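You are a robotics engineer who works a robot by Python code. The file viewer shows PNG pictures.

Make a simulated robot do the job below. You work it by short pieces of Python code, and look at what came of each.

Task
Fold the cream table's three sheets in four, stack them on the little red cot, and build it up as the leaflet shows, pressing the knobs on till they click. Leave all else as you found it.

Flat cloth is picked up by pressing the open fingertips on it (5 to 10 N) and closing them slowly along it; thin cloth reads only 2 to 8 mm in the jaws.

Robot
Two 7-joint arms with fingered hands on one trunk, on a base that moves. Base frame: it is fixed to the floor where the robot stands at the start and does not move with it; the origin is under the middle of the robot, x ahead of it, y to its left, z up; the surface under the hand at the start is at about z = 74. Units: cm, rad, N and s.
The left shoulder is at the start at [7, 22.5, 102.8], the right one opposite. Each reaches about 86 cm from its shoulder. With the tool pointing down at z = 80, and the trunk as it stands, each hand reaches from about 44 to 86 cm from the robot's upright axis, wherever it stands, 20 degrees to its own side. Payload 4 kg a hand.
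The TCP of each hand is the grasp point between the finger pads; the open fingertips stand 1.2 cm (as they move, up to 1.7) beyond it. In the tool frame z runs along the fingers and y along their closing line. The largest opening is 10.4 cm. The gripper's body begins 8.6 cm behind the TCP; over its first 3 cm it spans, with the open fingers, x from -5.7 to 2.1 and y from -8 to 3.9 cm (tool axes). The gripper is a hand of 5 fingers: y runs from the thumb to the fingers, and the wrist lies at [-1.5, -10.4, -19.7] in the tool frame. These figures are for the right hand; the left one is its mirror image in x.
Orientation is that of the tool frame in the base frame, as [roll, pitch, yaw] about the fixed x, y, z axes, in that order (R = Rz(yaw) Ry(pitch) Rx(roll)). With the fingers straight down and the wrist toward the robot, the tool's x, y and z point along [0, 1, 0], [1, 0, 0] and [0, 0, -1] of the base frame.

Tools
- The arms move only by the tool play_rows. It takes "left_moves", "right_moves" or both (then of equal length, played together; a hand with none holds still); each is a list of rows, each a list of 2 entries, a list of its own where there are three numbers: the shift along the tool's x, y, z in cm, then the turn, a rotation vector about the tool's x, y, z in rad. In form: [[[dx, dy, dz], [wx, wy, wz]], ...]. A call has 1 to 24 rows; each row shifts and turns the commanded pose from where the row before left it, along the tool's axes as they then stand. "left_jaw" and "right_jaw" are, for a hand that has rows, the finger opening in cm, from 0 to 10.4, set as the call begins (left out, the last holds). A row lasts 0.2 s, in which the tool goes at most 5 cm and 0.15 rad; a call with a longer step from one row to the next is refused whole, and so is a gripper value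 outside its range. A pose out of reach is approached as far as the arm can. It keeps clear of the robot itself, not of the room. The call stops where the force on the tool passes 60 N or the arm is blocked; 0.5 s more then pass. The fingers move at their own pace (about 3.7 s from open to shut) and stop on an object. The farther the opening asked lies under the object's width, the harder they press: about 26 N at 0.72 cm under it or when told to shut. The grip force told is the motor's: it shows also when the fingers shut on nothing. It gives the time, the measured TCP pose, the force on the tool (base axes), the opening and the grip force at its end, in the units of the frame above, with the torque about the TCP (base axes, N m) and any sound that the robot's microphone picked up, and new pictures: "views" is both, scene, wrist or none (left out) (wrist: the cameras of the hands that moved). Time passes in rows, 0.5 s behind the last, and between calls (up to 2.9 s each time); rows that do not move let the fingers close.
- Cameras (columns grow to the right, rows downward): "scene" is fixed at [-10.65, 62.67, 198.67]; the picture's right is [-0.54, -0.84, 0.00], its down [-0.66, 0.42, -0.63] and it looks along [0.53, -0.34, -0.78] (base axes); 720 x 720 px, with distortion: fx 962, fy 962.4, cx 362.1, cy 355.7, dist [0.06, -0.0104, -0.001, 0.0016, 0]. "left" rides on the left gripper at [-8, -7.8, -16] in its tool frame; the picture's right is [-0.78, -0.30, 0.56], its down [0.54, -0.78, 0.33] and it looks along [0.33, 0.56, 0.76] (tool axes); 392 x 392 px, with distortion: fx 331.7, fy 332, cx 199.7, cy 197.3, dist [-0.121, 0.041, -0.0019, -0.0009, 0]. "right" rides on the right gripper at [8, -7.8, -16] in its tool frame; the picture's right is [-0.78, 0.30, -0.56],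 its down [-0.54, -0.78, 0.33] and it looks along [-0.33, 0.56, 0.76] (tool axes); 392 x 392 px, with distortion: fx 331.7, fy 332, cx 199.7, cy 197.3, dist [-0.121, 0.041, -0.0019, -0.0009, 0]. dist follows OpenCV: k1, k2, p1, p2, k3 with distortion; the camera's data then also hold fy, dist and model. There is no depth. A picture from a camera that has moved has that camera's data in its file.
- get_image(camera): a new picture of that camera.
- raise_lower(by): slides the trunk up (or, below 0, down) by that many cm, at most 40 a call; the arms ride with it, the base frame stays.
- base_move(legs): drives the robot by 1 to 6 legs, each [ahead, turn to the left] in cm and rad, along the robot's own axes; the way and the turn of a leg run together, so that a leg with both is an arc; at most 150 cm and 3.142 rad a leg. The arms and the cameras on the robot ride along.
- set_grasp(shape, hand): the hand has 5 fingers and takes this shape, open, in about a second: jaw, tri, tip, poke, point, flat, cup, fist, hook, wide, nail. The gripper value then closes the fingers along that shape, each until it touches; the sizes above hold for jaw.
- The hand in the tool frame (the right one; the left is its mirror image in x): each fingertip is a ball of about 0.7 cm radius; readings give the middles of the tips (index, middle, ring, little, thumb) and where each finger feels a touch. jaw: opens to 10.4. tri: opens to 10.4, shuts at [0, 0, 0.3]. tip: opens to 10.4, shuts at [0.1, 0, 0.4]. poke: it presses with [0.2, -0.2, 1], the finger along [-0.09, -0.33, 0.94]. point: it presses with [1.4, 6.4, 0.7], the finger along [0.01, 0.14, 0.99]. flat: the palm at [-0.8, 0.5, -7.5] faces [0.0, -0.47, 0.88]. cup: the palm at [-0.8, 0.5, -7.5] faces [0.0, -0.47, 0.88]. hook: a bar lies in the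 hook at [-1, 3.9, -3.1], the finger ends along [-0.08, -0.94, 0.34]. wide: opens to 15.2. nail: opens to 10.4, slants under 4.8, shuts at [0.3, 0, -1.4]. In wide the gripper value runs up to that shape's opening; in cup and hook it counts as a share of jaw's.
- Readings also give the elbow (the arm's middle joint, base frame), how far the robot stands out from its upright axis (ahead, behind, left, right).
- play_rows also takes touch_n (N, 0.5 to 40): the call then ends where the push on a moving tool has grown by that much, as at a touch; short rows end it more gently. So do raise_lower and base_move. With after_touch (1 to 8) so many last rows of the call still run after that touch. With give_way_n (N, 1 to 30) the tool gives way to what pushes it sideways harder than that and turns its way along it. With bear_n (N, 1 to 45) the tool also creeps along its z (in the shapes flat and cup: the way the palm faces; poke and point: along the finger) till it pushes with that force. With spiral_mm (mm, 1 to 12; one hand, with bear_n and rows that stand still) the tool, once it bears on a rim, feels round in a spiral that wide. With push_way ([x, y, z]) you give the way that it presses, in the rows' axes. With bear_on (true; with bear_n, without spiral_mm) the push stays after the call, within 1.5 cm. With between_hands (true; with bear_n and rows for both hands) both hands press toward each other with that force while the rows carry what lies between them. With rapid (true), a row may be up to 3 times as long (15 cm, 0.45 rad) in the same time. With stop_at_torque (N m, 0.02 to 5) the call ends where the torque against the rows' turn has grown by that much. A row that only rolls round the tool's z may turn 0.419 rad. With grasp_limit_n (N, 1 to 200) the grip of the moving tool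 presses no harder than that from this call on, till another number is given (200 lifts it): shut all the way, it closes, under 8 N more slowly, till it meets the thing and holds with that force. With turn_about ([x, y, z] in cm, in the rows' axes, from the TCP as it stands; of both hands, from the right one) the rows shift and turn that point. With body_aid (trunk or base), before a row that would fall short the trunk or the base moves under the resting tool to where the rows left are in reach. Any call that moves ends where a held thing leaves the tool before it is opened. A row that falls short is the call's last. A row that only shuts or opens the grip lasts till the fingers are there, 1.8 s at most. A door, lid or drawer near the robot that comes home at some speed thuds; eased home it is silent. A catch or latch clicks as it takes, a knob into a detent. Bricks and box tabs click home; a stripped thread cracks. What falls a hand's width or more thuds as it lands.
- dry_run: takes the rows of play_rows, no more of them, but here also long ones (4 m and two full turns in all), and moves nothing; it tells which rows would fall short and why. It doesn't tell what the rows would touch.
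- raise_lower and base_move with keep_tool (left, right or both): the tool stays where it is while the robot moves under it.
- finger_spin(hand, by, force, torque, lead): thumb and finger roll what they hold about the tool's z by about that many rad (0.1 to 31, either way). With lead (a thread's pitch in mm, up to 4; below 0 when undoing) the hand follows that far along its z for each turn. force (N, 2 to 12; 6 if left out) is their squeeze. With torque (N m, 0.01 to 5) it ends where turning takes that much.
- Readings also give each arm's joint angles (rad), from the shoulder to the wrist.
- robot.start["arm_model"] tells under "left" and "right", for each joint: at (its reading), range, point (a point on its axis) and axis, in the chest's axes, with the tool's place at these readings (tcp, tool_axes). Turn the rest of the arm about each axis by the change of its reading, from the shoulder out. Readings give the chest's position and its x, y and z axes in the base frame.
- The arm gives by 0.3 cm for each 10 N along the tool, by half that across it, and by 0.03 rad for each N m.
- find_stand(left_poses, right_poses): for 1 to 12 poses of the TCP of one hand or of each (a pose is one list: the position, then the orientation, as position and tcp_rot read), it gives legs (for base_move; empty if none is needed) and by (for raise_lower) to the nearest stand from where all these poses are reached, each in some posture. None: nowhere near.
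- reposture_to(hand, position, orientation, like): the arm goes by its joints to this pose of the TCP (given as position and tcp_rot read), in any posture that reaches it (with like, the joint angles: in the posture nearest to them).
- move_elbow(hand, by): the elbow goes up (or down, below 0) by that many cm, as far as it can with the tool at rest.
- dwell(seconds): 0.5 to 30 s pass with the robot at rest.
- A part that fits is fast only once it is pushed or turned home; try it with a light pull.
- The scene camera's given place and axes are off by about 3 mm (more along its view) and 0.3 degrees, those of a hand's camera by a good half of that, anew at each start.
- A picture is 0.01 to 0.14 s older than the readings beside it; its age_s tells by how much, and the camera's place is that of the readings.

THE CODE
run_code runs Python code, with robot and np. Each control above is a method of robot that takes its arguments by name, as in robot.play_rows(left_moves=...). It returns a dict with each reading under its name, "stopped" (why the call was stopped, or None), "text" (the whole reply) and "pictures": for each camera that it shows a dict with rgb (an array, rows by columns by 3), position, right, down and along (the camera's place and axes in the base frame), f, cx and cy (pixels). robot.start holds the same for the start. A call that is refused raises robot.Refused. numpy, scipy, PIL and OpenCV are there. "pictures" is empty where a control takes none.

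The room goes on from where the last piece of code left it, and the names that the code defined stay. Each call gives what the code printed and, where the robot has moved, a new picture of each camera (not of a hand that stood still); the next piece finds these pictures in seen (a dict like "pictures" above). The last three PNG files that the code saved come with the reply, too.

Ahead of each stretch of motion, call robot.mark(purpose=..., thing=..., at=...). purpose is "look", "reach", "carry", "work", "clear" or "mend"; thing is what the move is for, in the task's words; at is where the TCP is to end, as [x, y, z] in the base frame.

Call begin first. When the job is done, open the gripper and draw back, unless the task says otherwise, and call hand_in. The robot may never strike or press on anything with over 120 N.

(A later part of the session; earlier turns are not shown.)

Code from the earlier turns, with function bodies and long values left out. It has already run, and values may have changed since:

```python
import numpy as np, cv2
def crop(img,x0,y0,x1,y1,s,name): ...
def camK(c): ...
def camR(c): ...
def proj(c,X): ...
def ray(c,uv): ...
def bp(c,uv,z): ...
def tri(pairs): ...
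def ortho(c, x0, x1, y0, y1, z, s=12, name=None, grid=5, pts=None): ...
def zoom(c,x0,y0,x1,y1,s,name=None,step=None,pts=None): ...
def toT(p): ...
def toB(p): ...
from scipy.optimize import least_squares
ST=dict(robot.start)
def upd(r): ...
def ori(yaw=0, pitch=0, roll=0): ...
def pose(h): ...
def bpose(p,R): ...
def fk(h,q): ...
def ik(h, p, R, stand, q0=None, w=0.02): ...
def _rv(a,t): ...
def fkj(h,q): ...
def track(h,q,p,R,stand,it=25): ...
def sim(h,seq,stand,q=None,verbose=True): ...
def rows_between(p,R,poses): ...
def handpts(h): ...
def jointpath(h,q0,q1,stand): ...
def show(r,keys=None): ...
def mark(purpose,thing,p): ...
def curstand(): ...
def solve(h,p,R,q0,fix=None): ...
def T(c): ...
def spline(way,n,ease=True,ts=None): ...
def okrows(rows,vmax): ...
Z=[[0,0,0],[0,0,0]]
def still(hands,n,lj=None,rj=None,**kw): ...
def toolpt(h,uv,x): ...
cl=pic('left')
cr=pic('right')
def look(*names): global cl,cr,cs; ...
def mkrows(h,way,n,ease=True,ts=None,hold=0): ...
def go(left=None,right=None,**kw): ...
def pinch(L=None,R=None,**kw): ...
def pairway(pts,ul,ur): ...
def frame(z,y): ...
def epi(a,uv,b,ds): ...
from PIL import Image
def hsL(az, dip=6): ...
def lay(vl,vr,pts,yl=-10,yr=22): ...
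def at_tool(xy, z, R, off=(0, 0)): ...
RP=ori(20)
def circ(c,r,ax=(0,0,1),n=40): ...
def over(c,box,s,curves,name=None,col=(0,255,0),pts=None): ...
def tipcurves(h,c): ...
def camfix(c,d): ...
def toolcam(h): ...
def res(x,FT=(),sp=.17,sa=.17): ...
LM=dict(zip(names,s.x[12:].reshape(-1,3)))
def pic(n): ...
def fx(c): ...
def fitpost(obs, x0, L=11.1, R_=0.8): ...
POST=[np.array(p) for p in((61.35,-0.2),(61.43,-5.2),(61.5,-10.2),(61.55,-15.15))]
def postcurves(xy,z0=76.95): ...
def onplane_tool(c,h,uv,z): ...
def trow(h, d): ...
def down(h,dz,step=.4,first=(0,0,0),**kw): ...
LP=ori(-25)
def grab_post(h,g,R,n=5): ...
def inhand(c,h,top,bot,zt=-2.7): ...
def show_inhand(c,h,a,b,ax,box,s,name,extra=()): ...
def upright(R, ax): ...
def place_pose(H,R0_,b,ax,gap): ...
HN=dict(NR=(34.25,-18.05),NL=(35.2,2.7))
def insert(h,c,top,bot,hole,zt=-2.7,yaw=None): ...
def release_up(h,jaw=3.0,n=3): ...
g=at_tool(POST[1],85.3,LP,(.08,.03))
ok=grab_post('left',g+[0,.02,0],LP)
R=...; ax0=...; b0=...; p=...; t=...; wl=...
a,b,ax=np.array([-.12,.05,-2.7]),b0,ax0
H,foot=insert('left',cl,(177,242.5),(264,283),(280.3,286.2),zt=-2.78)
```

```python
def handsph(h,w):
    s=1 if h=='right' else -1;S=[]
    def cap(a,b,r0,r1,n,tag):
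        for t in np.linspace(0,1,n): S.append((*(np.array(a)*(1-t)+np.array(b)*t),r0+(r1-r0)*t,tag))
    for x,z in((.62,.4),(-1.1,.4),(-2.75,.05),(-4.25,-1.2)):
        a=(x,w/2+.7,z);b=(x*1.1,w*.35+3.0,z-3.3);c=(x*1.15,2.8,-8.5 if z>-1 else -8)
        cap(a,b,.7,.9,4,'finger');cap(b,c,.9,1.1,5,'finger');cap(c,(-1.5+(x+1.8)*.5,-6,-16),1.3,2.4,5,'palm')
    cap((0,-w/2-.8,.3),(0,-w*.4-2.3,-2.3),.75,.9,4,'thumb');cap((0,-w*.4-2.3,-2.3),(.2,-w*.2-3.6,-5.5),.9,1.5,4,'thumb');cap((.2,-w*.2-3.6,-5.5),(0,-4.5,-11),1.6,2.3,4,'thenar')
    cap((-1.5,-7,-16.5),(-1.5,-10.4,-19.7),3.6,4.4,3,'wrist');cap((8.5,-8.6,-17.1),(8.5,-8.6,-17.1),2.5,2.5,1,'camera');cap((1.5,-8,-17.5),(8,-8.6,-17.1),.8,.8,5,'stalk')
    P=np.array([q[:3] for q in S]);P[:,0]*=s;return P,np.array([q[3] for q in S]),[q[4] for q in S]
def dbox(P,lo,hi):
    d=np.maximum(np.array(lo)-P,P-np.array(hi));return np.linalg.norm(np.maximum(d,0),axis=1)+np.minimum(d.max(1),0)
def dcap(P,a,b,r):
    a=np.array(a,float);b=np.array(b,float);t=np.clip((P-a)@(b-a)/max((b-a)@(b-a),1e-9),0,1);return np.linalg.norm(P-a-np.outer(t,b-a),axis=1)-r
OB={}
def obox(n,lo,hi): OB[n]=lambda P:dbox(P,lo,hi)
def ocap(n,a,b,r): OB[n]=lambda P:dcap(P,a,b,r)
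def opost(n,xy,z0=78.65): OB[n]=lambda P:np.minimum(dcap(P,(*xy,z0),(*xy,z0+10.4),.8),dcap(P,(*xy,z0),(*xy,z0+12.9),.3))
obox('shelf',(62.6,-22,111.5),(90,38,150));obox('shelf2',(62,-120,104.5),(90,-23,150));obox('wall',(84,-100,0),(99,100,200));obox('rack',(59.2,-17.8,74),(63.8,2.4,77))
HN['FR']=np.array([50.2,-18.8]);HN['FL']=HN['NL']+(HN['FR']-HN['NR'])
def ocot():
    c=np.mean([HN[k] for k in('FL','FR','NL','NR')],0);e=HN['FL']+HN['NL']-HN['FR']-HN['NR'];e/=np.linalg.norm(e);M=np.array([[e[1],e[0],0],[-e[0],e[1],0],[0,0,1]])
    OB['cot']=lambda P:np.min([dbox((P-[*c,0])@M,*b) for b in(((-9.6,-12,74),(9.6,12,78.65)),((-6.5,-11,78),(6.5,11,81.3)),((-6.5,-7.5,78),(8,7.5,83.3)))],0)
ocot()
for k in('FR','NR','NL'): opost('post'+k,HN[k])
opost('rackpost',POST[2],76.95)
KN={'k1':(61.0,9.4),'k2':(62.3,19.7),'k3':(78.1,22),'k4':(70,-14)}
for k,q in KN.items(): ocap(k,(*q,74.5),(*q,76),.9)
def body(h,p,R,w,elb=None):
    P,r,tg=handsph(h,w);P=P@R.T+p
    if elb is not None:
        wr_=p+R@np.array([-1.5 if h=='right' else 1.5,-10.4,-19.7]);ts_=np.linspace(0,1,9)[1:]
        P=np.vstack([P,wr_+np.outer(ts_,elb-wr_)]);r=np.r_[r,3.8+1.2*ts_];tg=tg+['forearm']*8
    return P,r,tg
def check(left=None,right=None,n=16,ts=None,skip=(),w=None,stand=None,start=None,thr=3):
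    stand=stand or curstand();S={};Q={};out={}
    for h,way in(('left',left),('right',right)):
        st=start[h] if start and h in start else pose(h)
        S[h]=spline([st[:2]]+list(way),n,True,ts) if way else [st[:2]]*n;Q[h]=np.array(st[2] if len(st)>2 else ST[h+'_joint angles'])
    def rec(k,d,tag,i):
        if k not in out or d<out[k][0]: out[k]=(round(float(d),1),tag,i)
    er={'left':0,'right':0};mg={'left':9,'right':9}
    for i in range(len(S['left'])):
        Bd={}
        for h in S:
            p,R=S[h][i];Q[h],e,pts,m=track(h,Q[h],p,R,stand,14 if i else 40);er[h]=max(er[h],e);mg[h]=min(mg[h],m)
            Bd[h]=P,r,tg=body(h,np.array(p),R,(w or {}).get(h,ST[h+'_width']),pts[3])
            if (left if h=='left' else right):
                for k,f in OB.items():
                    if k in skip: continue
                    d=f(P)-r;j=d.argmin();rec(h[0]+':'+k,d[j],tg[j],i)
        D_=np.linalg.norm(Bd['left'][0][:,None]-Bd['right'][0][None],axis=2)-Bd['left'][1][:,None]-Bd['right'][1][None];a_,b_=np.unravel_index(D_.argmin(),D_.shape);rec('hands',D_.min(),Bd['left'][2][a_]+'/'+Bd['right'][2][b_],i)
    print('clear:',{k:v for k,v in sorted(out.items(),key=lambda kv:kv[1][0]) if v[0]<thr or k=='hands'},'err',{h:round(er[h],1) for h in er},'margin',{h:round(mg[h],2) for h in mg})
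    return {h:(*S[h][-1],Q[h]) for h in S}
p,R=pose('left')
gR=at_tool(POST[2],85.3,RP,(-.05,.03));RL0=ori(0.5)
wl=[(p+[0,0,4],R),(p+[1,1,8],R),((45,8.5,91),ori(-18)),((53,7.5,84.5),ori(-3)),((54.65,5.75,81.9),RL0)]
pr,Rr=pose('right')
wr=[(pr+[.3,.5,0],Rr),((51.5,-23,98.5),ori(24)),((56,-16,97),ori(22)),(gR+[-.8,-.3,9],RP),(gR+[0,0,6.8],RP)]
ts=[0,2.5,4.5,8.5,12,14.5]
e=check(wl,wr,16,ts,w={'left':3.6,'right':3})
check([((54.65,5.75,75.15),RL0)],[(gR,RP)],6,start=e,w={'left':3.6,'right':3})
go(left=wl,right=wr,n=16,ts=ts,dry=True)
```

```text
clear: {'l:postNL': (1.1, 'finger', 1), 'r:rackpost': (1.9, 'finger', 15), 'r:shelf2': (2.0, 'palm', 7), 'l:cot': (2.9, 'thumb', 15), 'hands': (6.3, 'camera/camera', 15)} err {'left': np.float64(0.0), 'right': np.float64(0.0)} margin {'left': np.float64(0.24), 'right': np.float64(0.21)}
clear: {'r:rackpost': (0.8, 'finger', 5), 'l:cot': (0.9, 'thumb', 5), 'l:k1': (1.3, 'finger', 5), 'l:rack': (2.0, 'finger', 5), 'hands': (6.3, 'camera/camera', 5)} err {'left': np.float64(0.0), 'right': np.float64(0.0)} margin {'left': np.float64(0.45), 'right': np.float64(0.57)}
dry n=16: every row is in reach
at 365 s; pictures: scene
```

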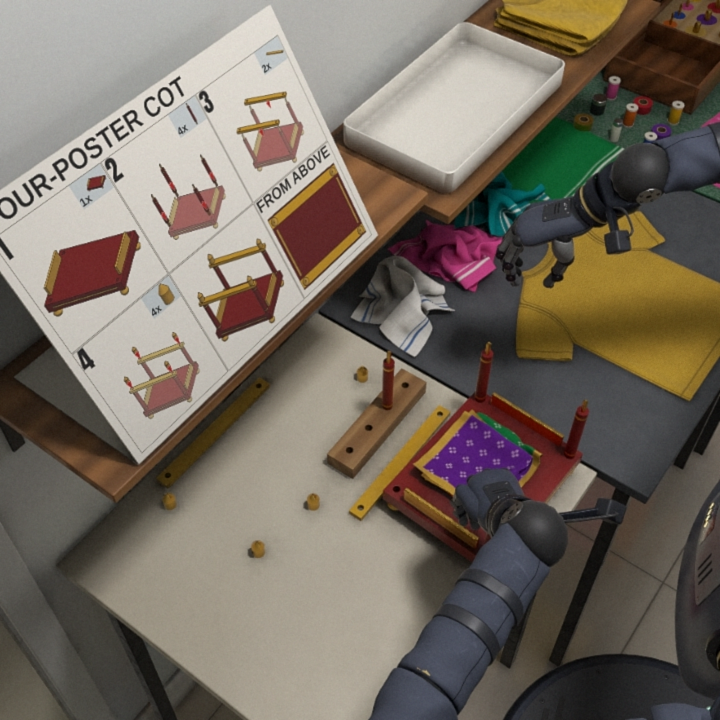

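```python
wr=[(pr+[0,.8,0],Rr),((49.8,-22.5,98.5),ori(24)),((54,-14.5,96.5),ori(22)),(gR+[-.9,-.2,9],RP),(gR+[0,0,6.8],RP)]
e=check(wl,wr,16,ts,w={'left':3.6,'right':3})
t=go(left=wl,right=wr,n=16,ts=ts,dry=True)
if 'every row' in t:
    release_up('left',3.6)
    mark('reach','post 4 (right hand) and the first rail (left hand)',gR)
    go(left=wl,right=wr,n=17,ts=ts,hold=1)
    look('left','right','scene')
    over(cr,(60,190,220,330),6,postcurves(POST[2])+tipcurves('right',cr),'r.png')
    def railcurves(a,b,z=75.1,wd=2.5,ext=1.45):
        a=np.array([*a[:2],z]);b=np.array([*b[:2],z]);e=(a-b)/np.linalg.norm(a-b);n=np.cross(e,[0,0,1.]);cs_=[a+e*ext+n*wd/2,a+e*ext-n*wd/2,b-e*ext-n*wd/2,b-e*ext+n*wd/2]
        return [np.vstack([np.linspace(cs_[i],cs_[(i+1)%4],15) for i in range(4)]),circ(a,.45),circ(b,.45)]
    over(cl,(180,130,392,340),4.6,railcurves(LM['nL'],LM['nR'])+tipcurves('left',cl)+[circ((*HN['FL'],78.65),.55)],'l.png')
```

```text
clear: {'l:postNL': (1.1, 'finger', 1), 'r:rackpost': (1.9, 'finger', 15), 'l:cot': (2.9, 'thumb', 15), 'hands': (6.3, 'camera/camera', 15)} err {'left': np.float64(0.0), 'right': np.float64(0.0)} margin {'left': np.float64(0.24), 'right': np.float64(0.17)}
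dry n=16: every row is in reach
t=371.5 stopped=None
 left p=[54.64  5.77 81.62] z=[-0. -0. -1.] y=[ 1.    0.01 -0.  ] w=3.66 grip=0.0 F=[0.6  0.74 0.7 ] q=[ 1.22  0.09 -1.64  1.48  0.61 -1.2   1.28]
 right p=[ 61.5  -10.18  92.03] z=[ 0.  0. -1.] y=[0.94 0.35 0.  ] w=3.00 grip=0.0 F=[-1.13 -1.28 -0.1 ] q=[ 0.82  1.02 -0.81  1.95  0.84 -1.28  0.73]
  | left joints allow a turn about the tool's z of: [2.094, -1.222]
  | right joints allow a turn about the tool's z of: [2.269, -3.491]
 base [0.29, -0.33, 0.674] chest z 117.6
at 372 s; pictures: scene, right, left, r.png, l.png
```

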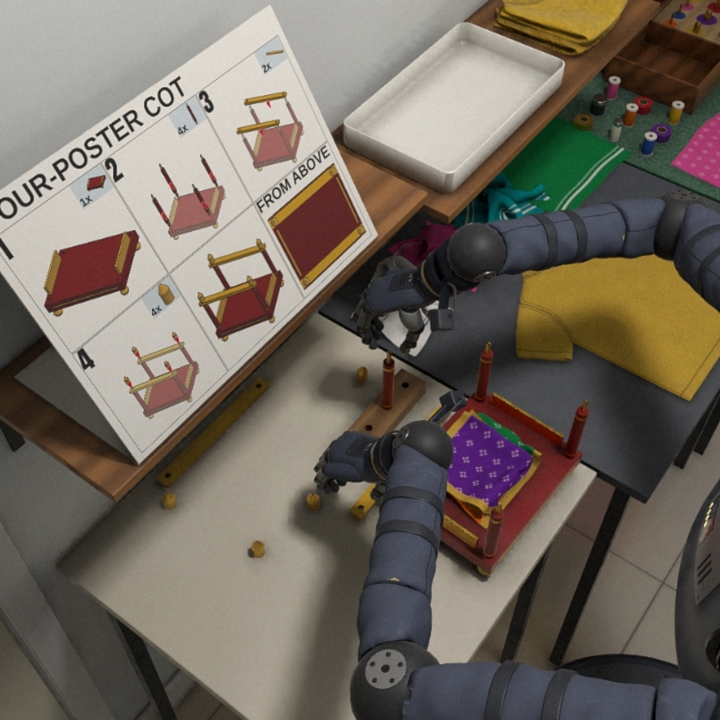

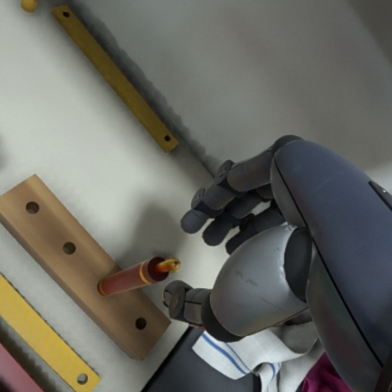

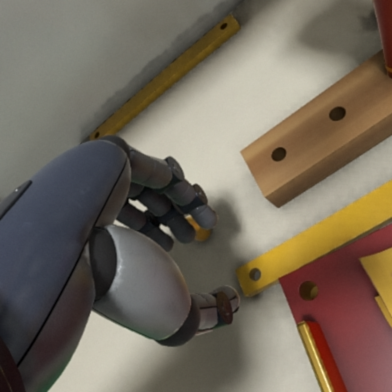

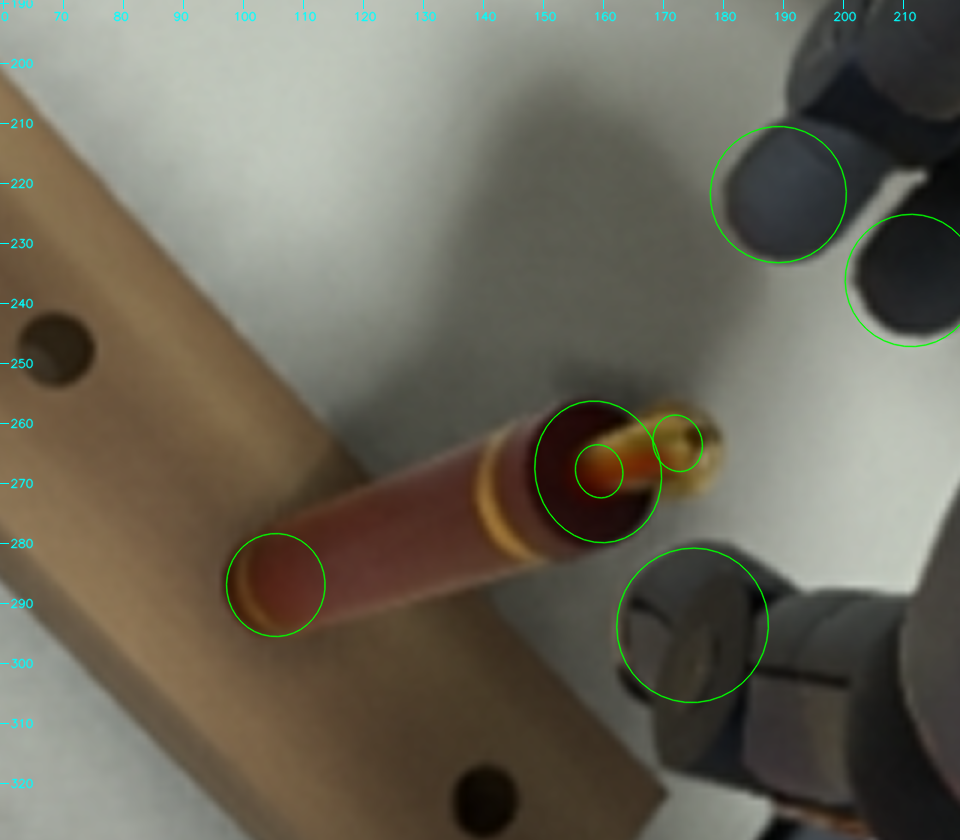

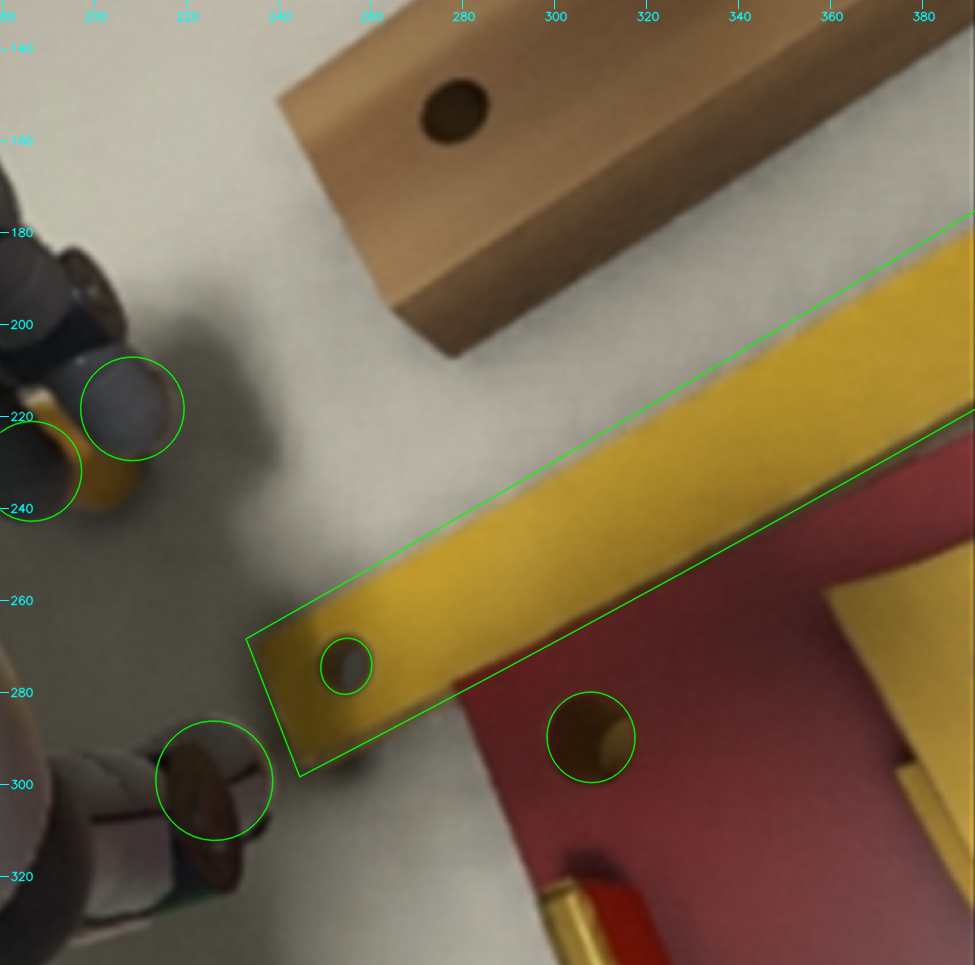

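```python
gL=np.array([54.68,5.7,75.2])
mark('reach','post 4 (right hand) and the first rail (left hand)',gR)
go(left=[(gL,RL0)],right=[(gR,RP)],n=6,quiet=True)
r=still(['left','right'],7,lj=0,rj=0,grasp_limit_n=7)
print(ST['left_fingertips'],ST['right_fingertips'])
look('left','right')
zoom(cl,150,170,330,340,5,'l.png')
```

```text
t=376.4 stopped=None
 left p=[54.72  5.75 75.29] z=[ 0.01  0.   -1.  ] y=[1.   0.01 0.01] w=1.66 grip=6.3 F=[ 0.09 -0.89  1.7 ] q=[ 1.12  0.05 -1.71  1.35  0.51 -1.09  1.31]
 right p=[ 61.44 -10.19  85.41] z=[ 0. -0. -1.] y=[0.94 0.34 0.  ] w=0.67 grip=7.0 F=[ 0.09 -0.89  0.2 ] q=[ 0.72  1.   -0.88  1.89  0.71 -1.15  0.77]
  | left_mean force: [0.16, -0.75, 1.44]
  | left_touch: [[-0.75, 1.08, 0.55], [1.15, 1.08, 0.36], -, -, [-0.02, -1.24, 0.31]]
  | right_mean force: [0.32, -0.98, 0.17]
  | right_touch: [[0.4, 0.82, 0.49], [-0.58, 0.48, 0.33], -, -, [-0.07, -0.75, 0.3]]
  | left joints allow a turn about the tool's z of: [0.698, -1.047]
  | right joints allow a turn about the tool's z of: [2.269, -3.316]
 base [0.29, -0.33, 0.674] chest z 117.6
[[-0.5, 1.6, 0.36], [1.1, 1.72, 0.46], [2.69, 1.12, -0.01], [4.27, 1.21, -1.16], [0.02, -1.67, 0.3]] [[0.63, 1.29, 0.42], [-1.13, 0.83, 0.41], [-2.81, 0.46, 0.0], [-4.31, 0.74, -1.18], [-0.03, -1.33, 0.28]]
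at 376 s; pictures: scene, right, left, l.png
```

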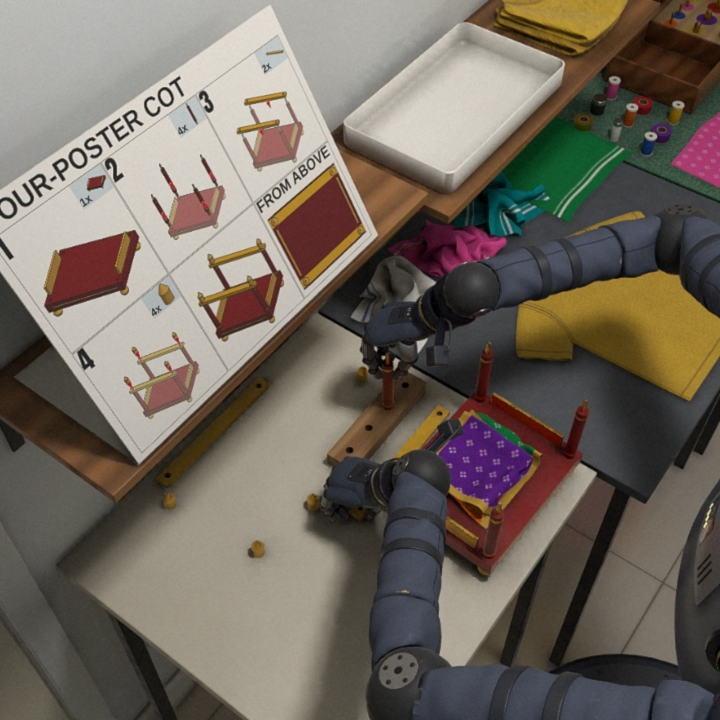

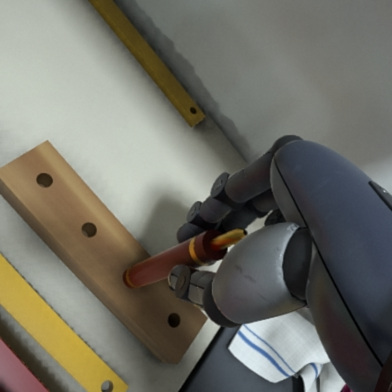

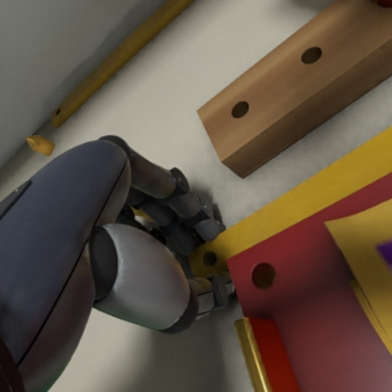

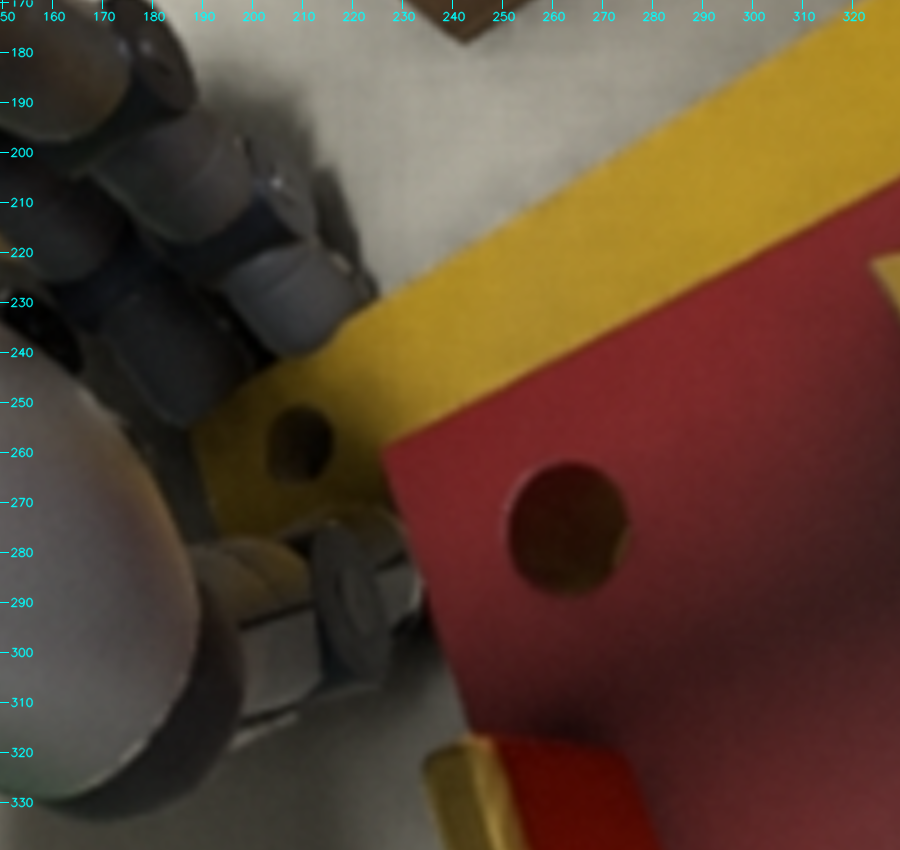

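```python
HN['FL']=bp(cl,np.array([(263.3,275.3)]),78.65)[0][:2];print(HN)
pl,Rl=pose('left');pr,Rr=pose('right')
b0=np.array([-.1,-.15,8.45]);ax0=np.array([0,-.015,1.]);ax0/=np.linalg.norm(ax0)
gN,Rg=place_pose(HN['FL'],RP,b0,ax0,1.0)
e=np.array([-.009,1,0])
wl=[(pl+e*s_,Rl) for s_ in(4,10,17,20.5,21)]
wr=[(pr+[0,0,3.2],RP),((60,-7.5,92),RP),((56,-1,93),RP),(gN+[1.2,0,1.8],Rg),(gN,Rg)]
ts=[0,3,6,9.5,12.5,15]
check(wl,wr,16,ts,skip=('rackpost',))
t=go(left=wl,right=wr,n=16,ts=ts,dry=True)
if 'every row' in t:
    mark('carry','post 4 to the far left hole; the rail slid into the open',gN)
    r=go(left=wl,right=wr,n=16,ts=ts,hold=2,lj=0,rj=0,grasp_limit_n=10)
    look('left','right','scene')
    a,b,ax=np.array([-.1,0,-2.6]),b0,ax0
    show_inhand(cr,'right',a,b,ax,(100,215,245,315),7,'r.png',[circ((*HN['FL'],78.65),.55)]);zoom(cr,100,250,170,310,13,'a.png')
OB.pop('rackpost')
```

```text
{'NR': array([ 34.21, -18.04]), 'NL': array([35.14,  2.71]), 'FR': array([ 50.2, -18.8]), 'FL': array([51.09,  1.92])}
clear: {'l:cot': (1.5, 'thumb', 0), 'l:k1': (1.7, 'finger', 2), 'l:rack': (2.8, 'finger', 0), 'l:k2': (2.9, 'finger', 7), 'hands': (6.9, 'camera/camera', 0)} err {'left': np.float64(0.0), 'right': np.float64(0.0)} margin {'left': np.float64(0.48), 'right': np.float64(0.33)}
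dry n=16: every row is in reach
t=380.2 stopped=None
 left p=[54.56 26.73 75.29] z=[ 0.01  0.   -1.  ] y=[1.   0.01 0.01] w=1.66 grip=10.3 F=[ 0.51 -0.62  0.5 ] q=[ 1.18  0.52 -1.71  1.49  0.64 -0.81  1.07]
 right p=[51.07  1.99 90.02] z=[ 0.01  0.01 -1.  ] y=[0.94 0.34 0.01] w=0.48 grip=10.2 F=[ 0.42 -1.44 -0.3 ] q=[ 0.83  0.73 -1.    2.17  0.54 -1.59  1.08]
  | left_mean force: [0.68, -0.38, 0.53]
  | left_touch: [[-0.67, 1.09, 0.39], [1.18, 1.1, 0.31], -, -, [0.04, -1.1, 0.29]]
  | right_mean force: [0.92, -1.19, -0.24]
  | right_touch: [[0.39, 0.91, 0.48], [-0.6, 0.52, 0.37], -, -, [0.1, -0.68, 0.33]]
  | left joints allow a turn about the tool's z of: [0.349, -2.094]
  | right joints allow a turn about the tool's z of: [0.524, -4.014]
 base [0.29, -0.33, 0.674] chest z 117.6
at 380 s; pictures: scene, right, left, r.png, a.png
```

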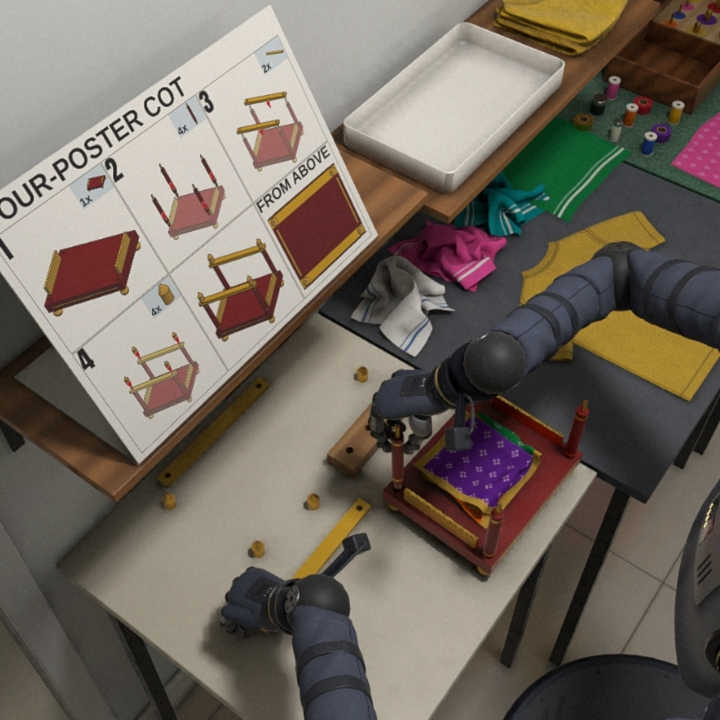

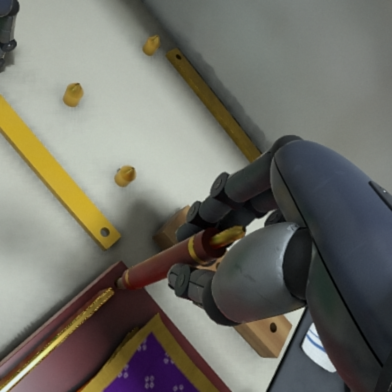

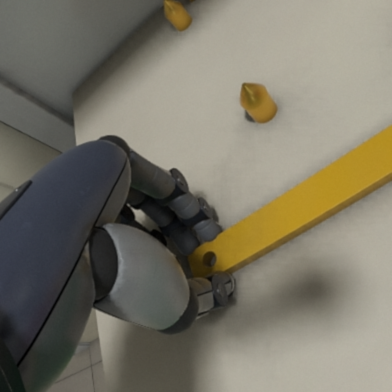

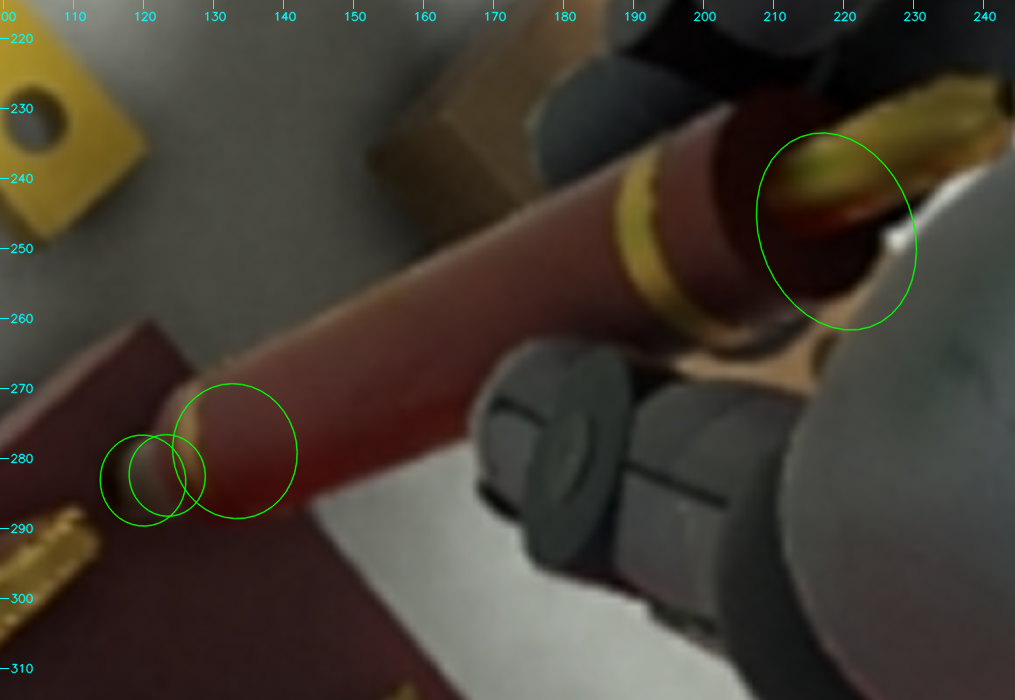

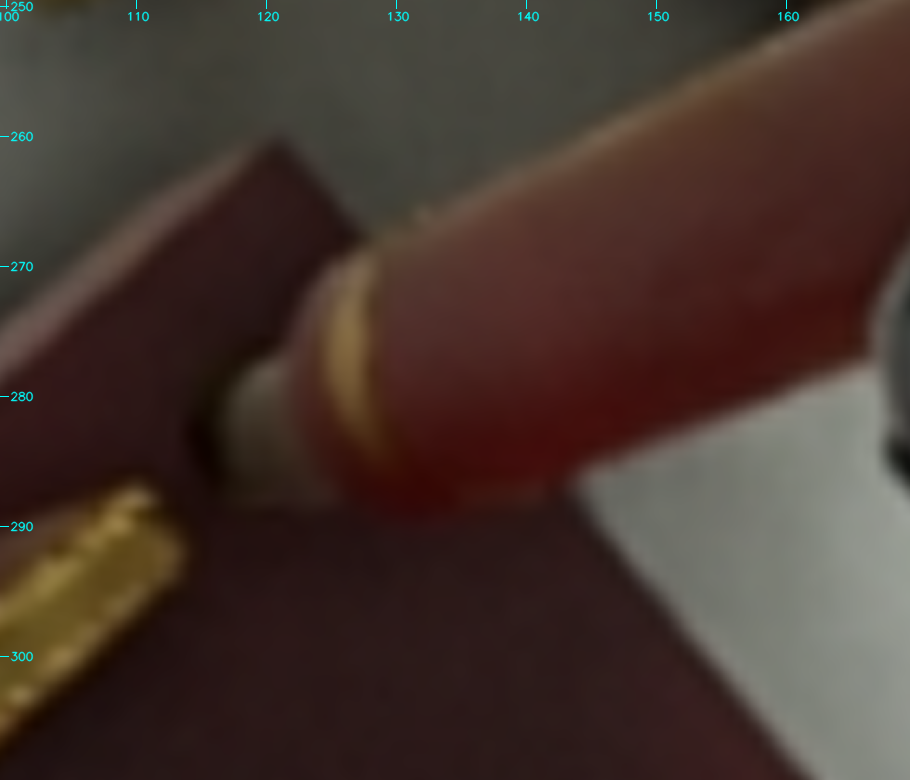

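```python
H,foot=insert('right',cr,(213.7,242.3),(130.8,279.3),(119.8,283),zt=-2.55)
look('right','scene')
zoom(cr,100,215,245,315,7,'r.png')
```

```text
in hand [ 0.28  0.11 -2.55] [ 0.04 -0.26  8.5 ] tilt 2.253386092699138
hole [51.08  1.93 78.65] gap 0.8692768347503232 shift [ 0.06 -0.28 -0.07]
t=383.0 stopped=stopped in row 10 (right hand): the force on the tool changed by as much as was asked; the commanded pose now lies on the row's line, as far along as the tool got
 left p=[54.54 26.72 75.29] z=[ 0.01  0.   -1.  ] y=[1.   0.01 0.01] w=1.66 grip=9.9 F=[ 0.68 -0.47  0.  ] q=[ 1.18  0.52 -1.71  1.49  0.64 -0.81  1.07]
 right p=[51.13  1.76 87.17] z=[ 0.03  0.03 -1.  ] y=[0.94 0.35 0.04] w=0.55 grip=10.2 F=[-0.57 -1.5   0.6 ] q=[ 0.75  0.75 -1.02  2.16  0.45 -1.49  1.1 ]
  | left_touch: [[-0.58, 1.12, 0.43], [1.11, 1.1, 0.23], -, -, [0.01, -1.08, 0.33]]
  | right_touch: [[0.39, 0.91, 0.48], [-0.58, 0.45, 0.43], -, -, [-0.02, -0.68, 0.29]]
  | right joints allow a turn about the tool's z of: [0.698, -4.014]
  | stopped in row 10 (right hand): the force on the tool changed by as much as was asked; the commanded pose now lies on the row's line, as far along as the tool got
 base [0.29, -0.33, 0.674] chest z 117.6
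foot [51.1   2.   78.67]
at 383 s; pictures: scene, right, r.png
```

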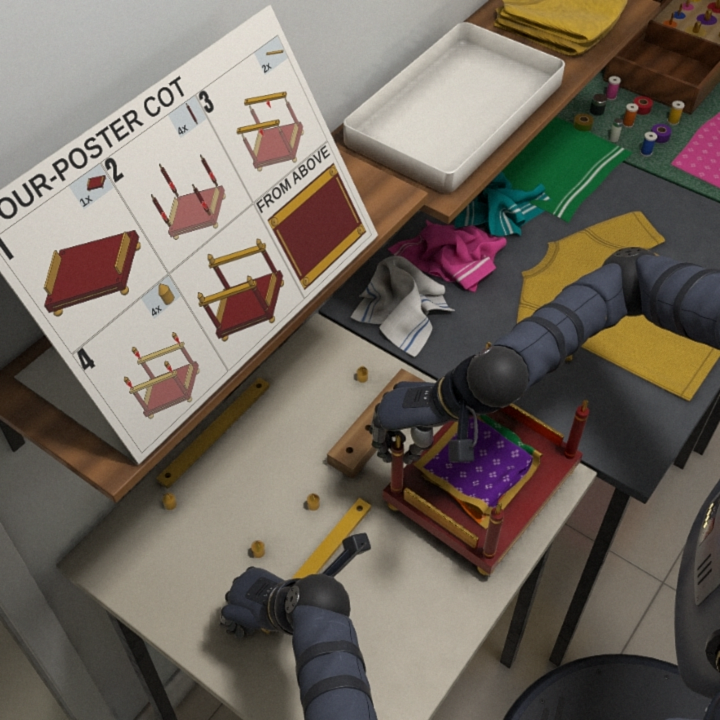

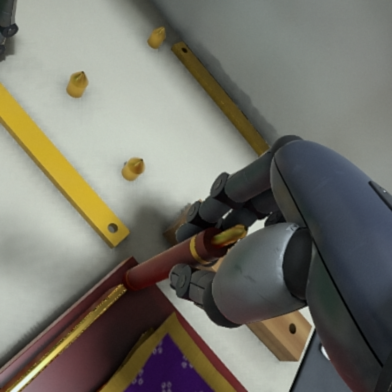

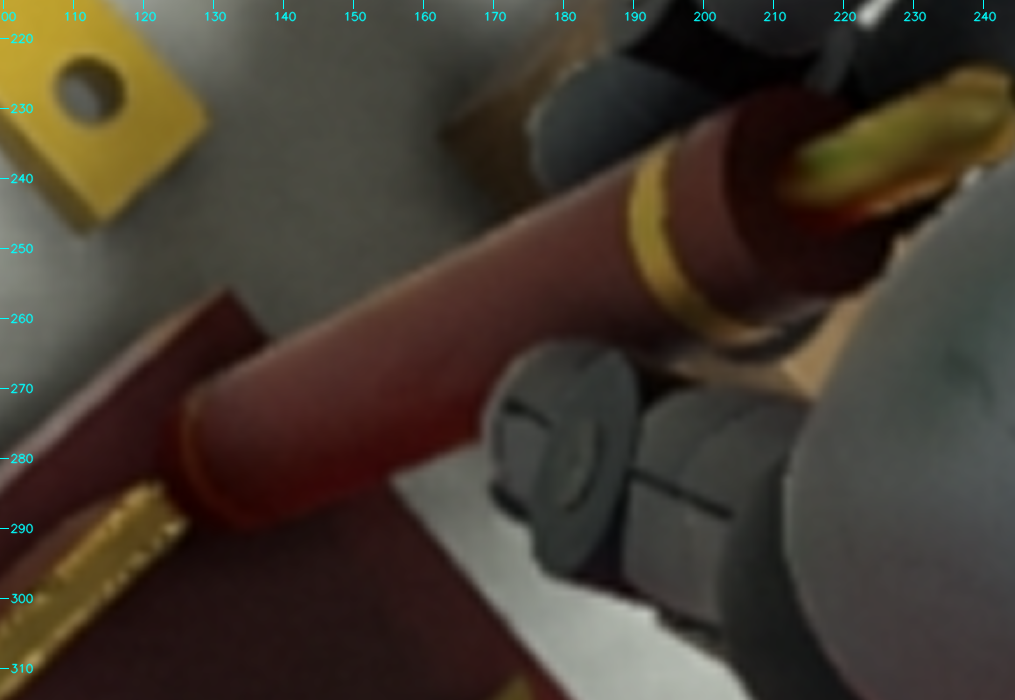

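```python
HN['FL']=H[:2];HN['FR']=HN['NR']+HN['FL']-HN['NL'];ocot()
for k in HN: opost('post'+k,HN[k])
pl,Rl=pose('left');pr,Rr=pose('right')
hR=bp(cr,np.array([(112.3,227.5)]),75.1)[0];hL=bp(cl,np.array([(209.6,258.3)]),75.1)[0];print(hR,hL,np.linalg.norm(hL-hR))
mid=(hR+hL)/2;yaw=np.degrees(np.arctan2(-(hL-hR)[0],(hL-hR)[1]));print(mid,yaw)
gL=np.array([mid[0]+.03,mid[1]-.15,75.22]);RL0=ori(yaw)
wr=[(pr+[0,0,4],Rr),(pr+[-.3,-.8,8.3],Rr),((50,-13,98.5),ori(22)),((49,-28,100),ori(25))]
wl=[(pl+(gL-pl)*s_+[0,0,.1*(s_<1)],RL0) for s_ in(.05,.25,.75,1)]
ts=[0,2.5,4.5,9,13]
check(wl,wr,14,ts,w={'left':3.5,'right':3})
t=go(left=wl,right=wr,n=14,ts=ts,dry=True)
if 'every row' in t:
    mark('clear','post 4',pr+[0,0,8])
    upd(robot.play_rows(left_moves=[Z]*3,right_moves=[Z]*3,left_jaw=3.4,right_jaw=3.0))
    mark('reach','first rail, its middle',gL)
    go(left=wl,right=wr,n=14,ts=ts,quiet=True)
    r=still(['left'],5,lj=0,grasp_limit_n=14);print(ST['left_fingertips'])
    look('left','right','scene')
    over(cl,(40,130,392,392),3,railcurves(hL,hR,wd=2.25,ext=1.4),'l.png')
    over(cr,(0,100,160,260),6,postcurves(HN['FR'],78.65),'r.png')
```

```text
[54.67  6.   75.1 ] [54.52 26.72 75.1 ] 20.728042858154115
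[54.59 16.36 75.1 ] 0.4285924046047674
clear: {'r:postFL': (0.7, 'finger', 0), 'l:k2': (2.3, 'finger', 7), 'hands': (11.9, 'camera/finger', 4)} err {'left': np.float64(0.0), 'right': np.float64(0.0)} margin {'left': np.float64(0.69), 'right': np.float64(0.12)}
dry n=16: every row is in reach
t=390.4 stopped=None
 left p=[54.61 16.12 75.28] z=[ 0. -0. -1.] y=[1.   0.01 0.  ] w=1.70 grip=14.3 F=[-0.57 -0.1   3.2 ] q=[ 1.15  0.31 -1.69  1.47  0.56 -0.97  1.22]
 right p=[ 48.87 -28.   100.14] z=[ 0. -0. -1.] y=[ 0.91  0.41 -0.  ] w=3.00 grip=0.1 F=[ 0.17 -2.1   0.1 ] q=[ 0.71  2.04 -0.87  2.29  1.54 -0.65  0.38]
  | left_mean force: [0.07, 0.07, 3.48]
  | left_touch: [[-0.7, 1.16, 0.62], [1.11, 0.97, 0.25], [2.7, 0.8, 0.17], -, [-0.03, -1.17, 0.35]]
  | right_mean force: [0.94, -1.89, 0.09]
  | left joints allow a turn about the tool's z of: [0.698, -1.745]
 base [0.28, -0.33, 0.674] chest z 117.6
[[-0.45, 1.46, 0.35], [1.12, 1.47, 0.42], [2.79, 1.28, -0.08], [4.2, 1.14, -1.26], [-0.1, -1.67, 0.26]]
at 390 s; pictures: scene, right, left, l.png, r.png
```

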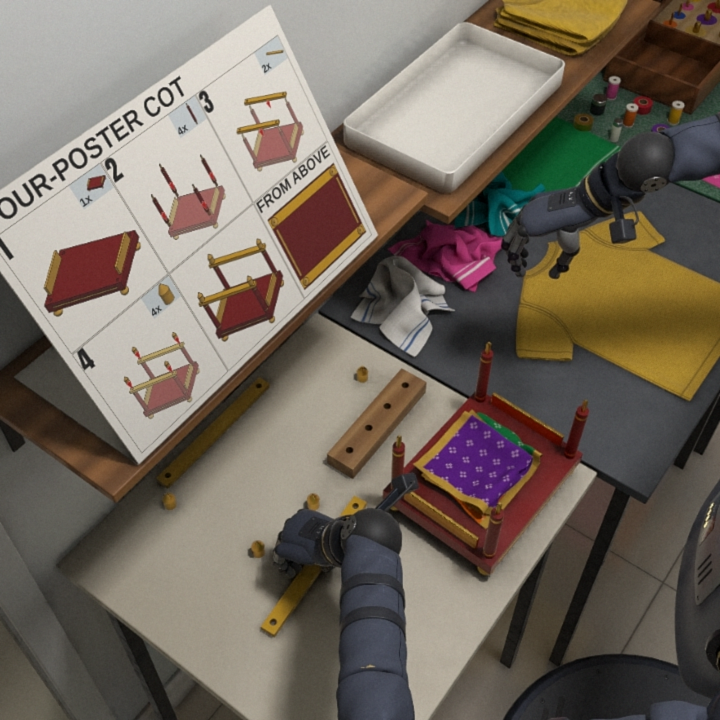

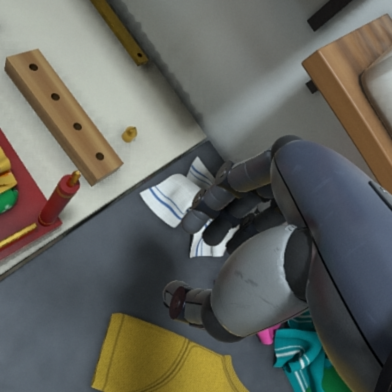

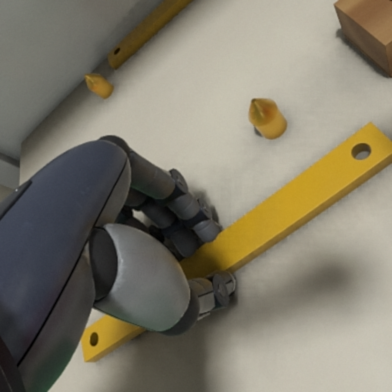

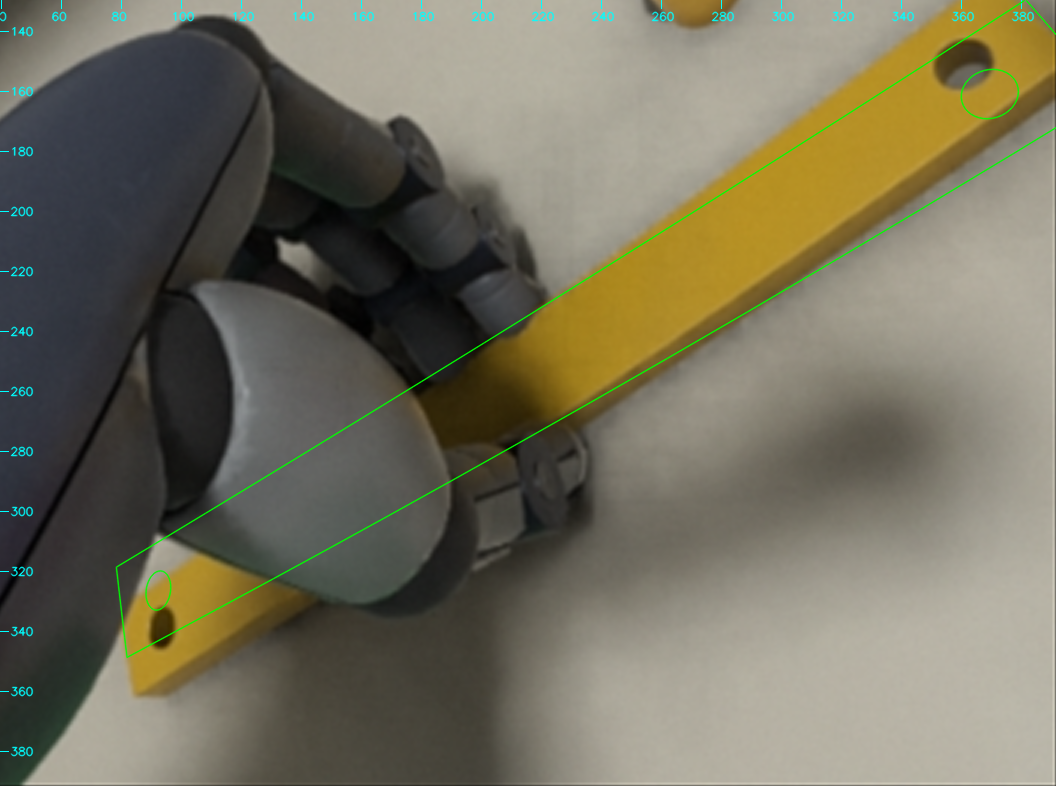

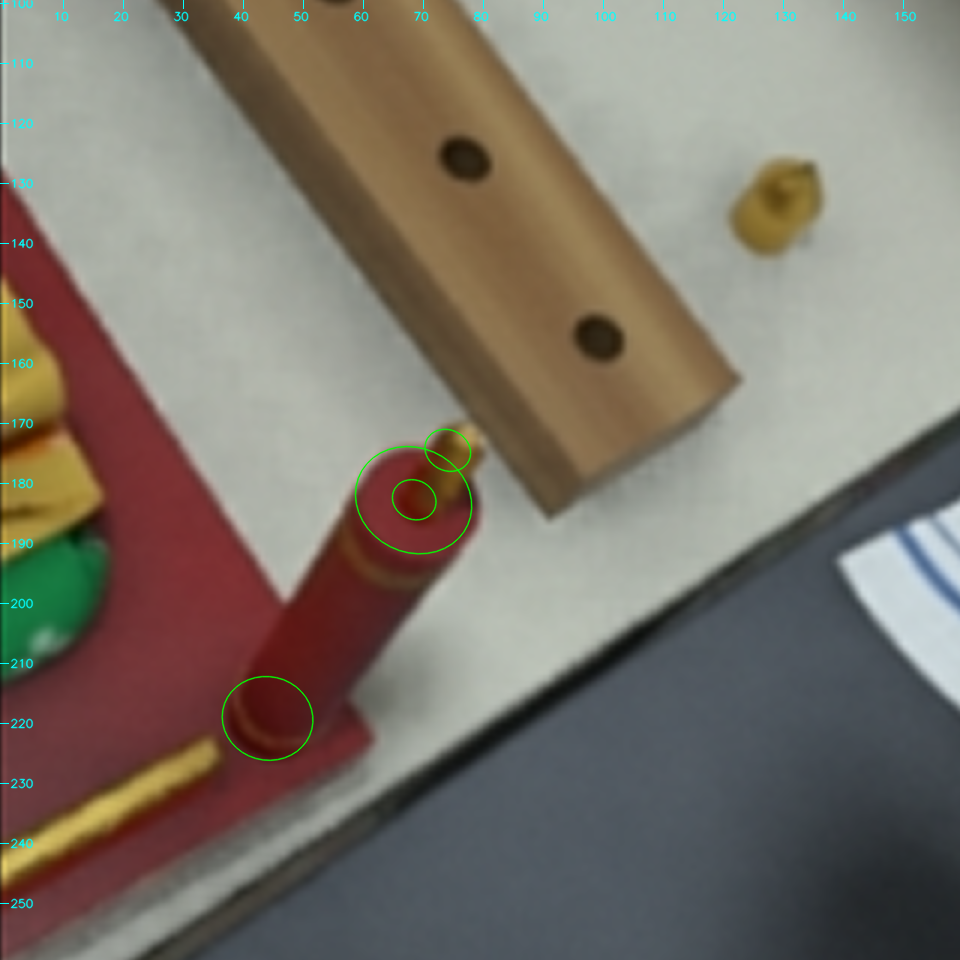

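```python
def rail_inhand(c,h,uvR,uvL,zmid=.18,Ls=20.78):
    p,R=pose(h);o=R.T@(c['position']-p);d=[R.T@ray(c,np.array(uv,float))[0] for uv in(uvR,uvL)]
    f=lambda t:[np.linalg.norm(d[0]*t[0]-d[1]*t[1])-Ls,(o+(d[0]*t[0]+d[1]*t[1])/2)[2]-zmid]
    t=least_squares(f,[18,26]).x;A,B=o+d[0]*t[0],o+d[1]*t[1];print('holes in hand',A,B);return A,B
def rail_pose(A,B,PR,PL,ztop):
    # tool pose that puts the holes A,B (tool frame, top face) over PR,PL with the rail level
    e=(B-A)/np.linalg.norm(B-A);n=np.array([0,0,1.]);n-=e*(n@e);n/=np.linalg.norm(n);Mt=np.c_[e,np.cross(n,e),n]
    E=np.r_[np.array(PL[:2])-PR[:2],0];E/=np.linalg.norm(E);N=np.array([0,0,-1.]);Mw=np.c_[E,np.cross(N,E),N];R=Mw@Mt.T
    return np.r_[(np.array(PR[:2])+PL[:2])/2,ztop]-R@(A+B)/2,R
A_,B_=rail_inhand(cl,'left',(360.5,151),(93.7,338.7))
g,Rg=rail_pose(A_,B_,HN['FR'],HN['FL'],94.0);print(g,Rg[:,1],Rg[:,2])
pl,Rl=pose('left')
wl=[(pl+[0,0,3],Rl),(np.array([54.3,16.3,88]),Rl),(np.array([53,13.5,94.8]),ori(-3)),(g+[.3,7,1.5],Rg),(g,Rg)]
ts=[0,2.5,6,9,13,16]
check(wl,None,18,ts)
t=go(left=wl,n=18,ts=ts,dry=True)
def pincurves(xy): return [circ((*xy,89.7),.75),circ((*xy,89.7),.3),circ((*xy,91.5),.3)]
if 'every row' in t:
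    mark('carry','first rail onto the far posts',g)
    r=go(left=wl,n=18,ts=ts,hold=2);print(ST['left_fingertips'])
    look('left','right','scene')
    p,R=pose('left');cv_=pincurves(HN['FR'])+pincurves(HN['FL'])+[circ(p+R@A_,.45),circ(p+R@B_,.45)]
    im=np.hstack([over(cl,(60,305,140,385),6.5,cv_),over(cl,(312,115,392,195),6.5,cv_)]);Image.fromarray(im).save('l.png')
    over(cr,(20,120,130,230),8,cv_,'r.png')
```

```text
holes in hand [-10.08   0.67   0.19] [10.64 -0.9   0.17]
[50.69 -8.74 94.18] [ 0.99 -0.12  0.  ] [-0. -0. -1.]
clear: {'hands': (5.3, 'camera/camera', 17)} err {'left': np.float64(0.0), 'right': np.float64(0.0)} margin {'left': np.float64(0.17), 'right': np.float64(0.22)}
dry n=22: every row is in reach
t=395.3 stopped=None
 left p=[50.67 -8.75 94.09] z=[-0.    0.01 -1.  ] y=[ 0.99 -0.12 -0.  ] w=1.66 grip=14.2 F=[-0.41  0.05  1.1 ] q=[ 1.45 -0.24 -1.57  1.45  0.83 -1.4   1.31]
 right p=[ 48.9  -28.   100.12] z=[ 0. -0. -1.] y=[ 0.91  0.41 -0.  ] w=3.00 grip=0.1 F=[ 0.28 -1.81 -0.2 ] q=[ 0.71  2.04 -0.87  2.29  1.54 -0.65  0.38]
  | left_mean force: [-0.09, -0.2, 0.77]
  | left_touch: [[-0.57, 1.04, 0.41], [1.12, 0.95, 0.39], [2.71, 1.01, 0.51], -, [0.03, -1.09, 0.37]]
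  | right_mean force: [0.81, -1.67, -0.23]
  | left joints allow a turn about the tool's z of: [1.745, -0.349]
 base [0.29, -0.33, 0.674] chest z 117.6
[[-0.59, 1.51, 0.36], [1.12, 1.47, 0.42], [2.73, 1.18, 0.0], [4.2, 1.14, -1.26], [0.03, -1.69, 0.23]]
at 395 s; pictures: scene, left, l.png, r.png
```

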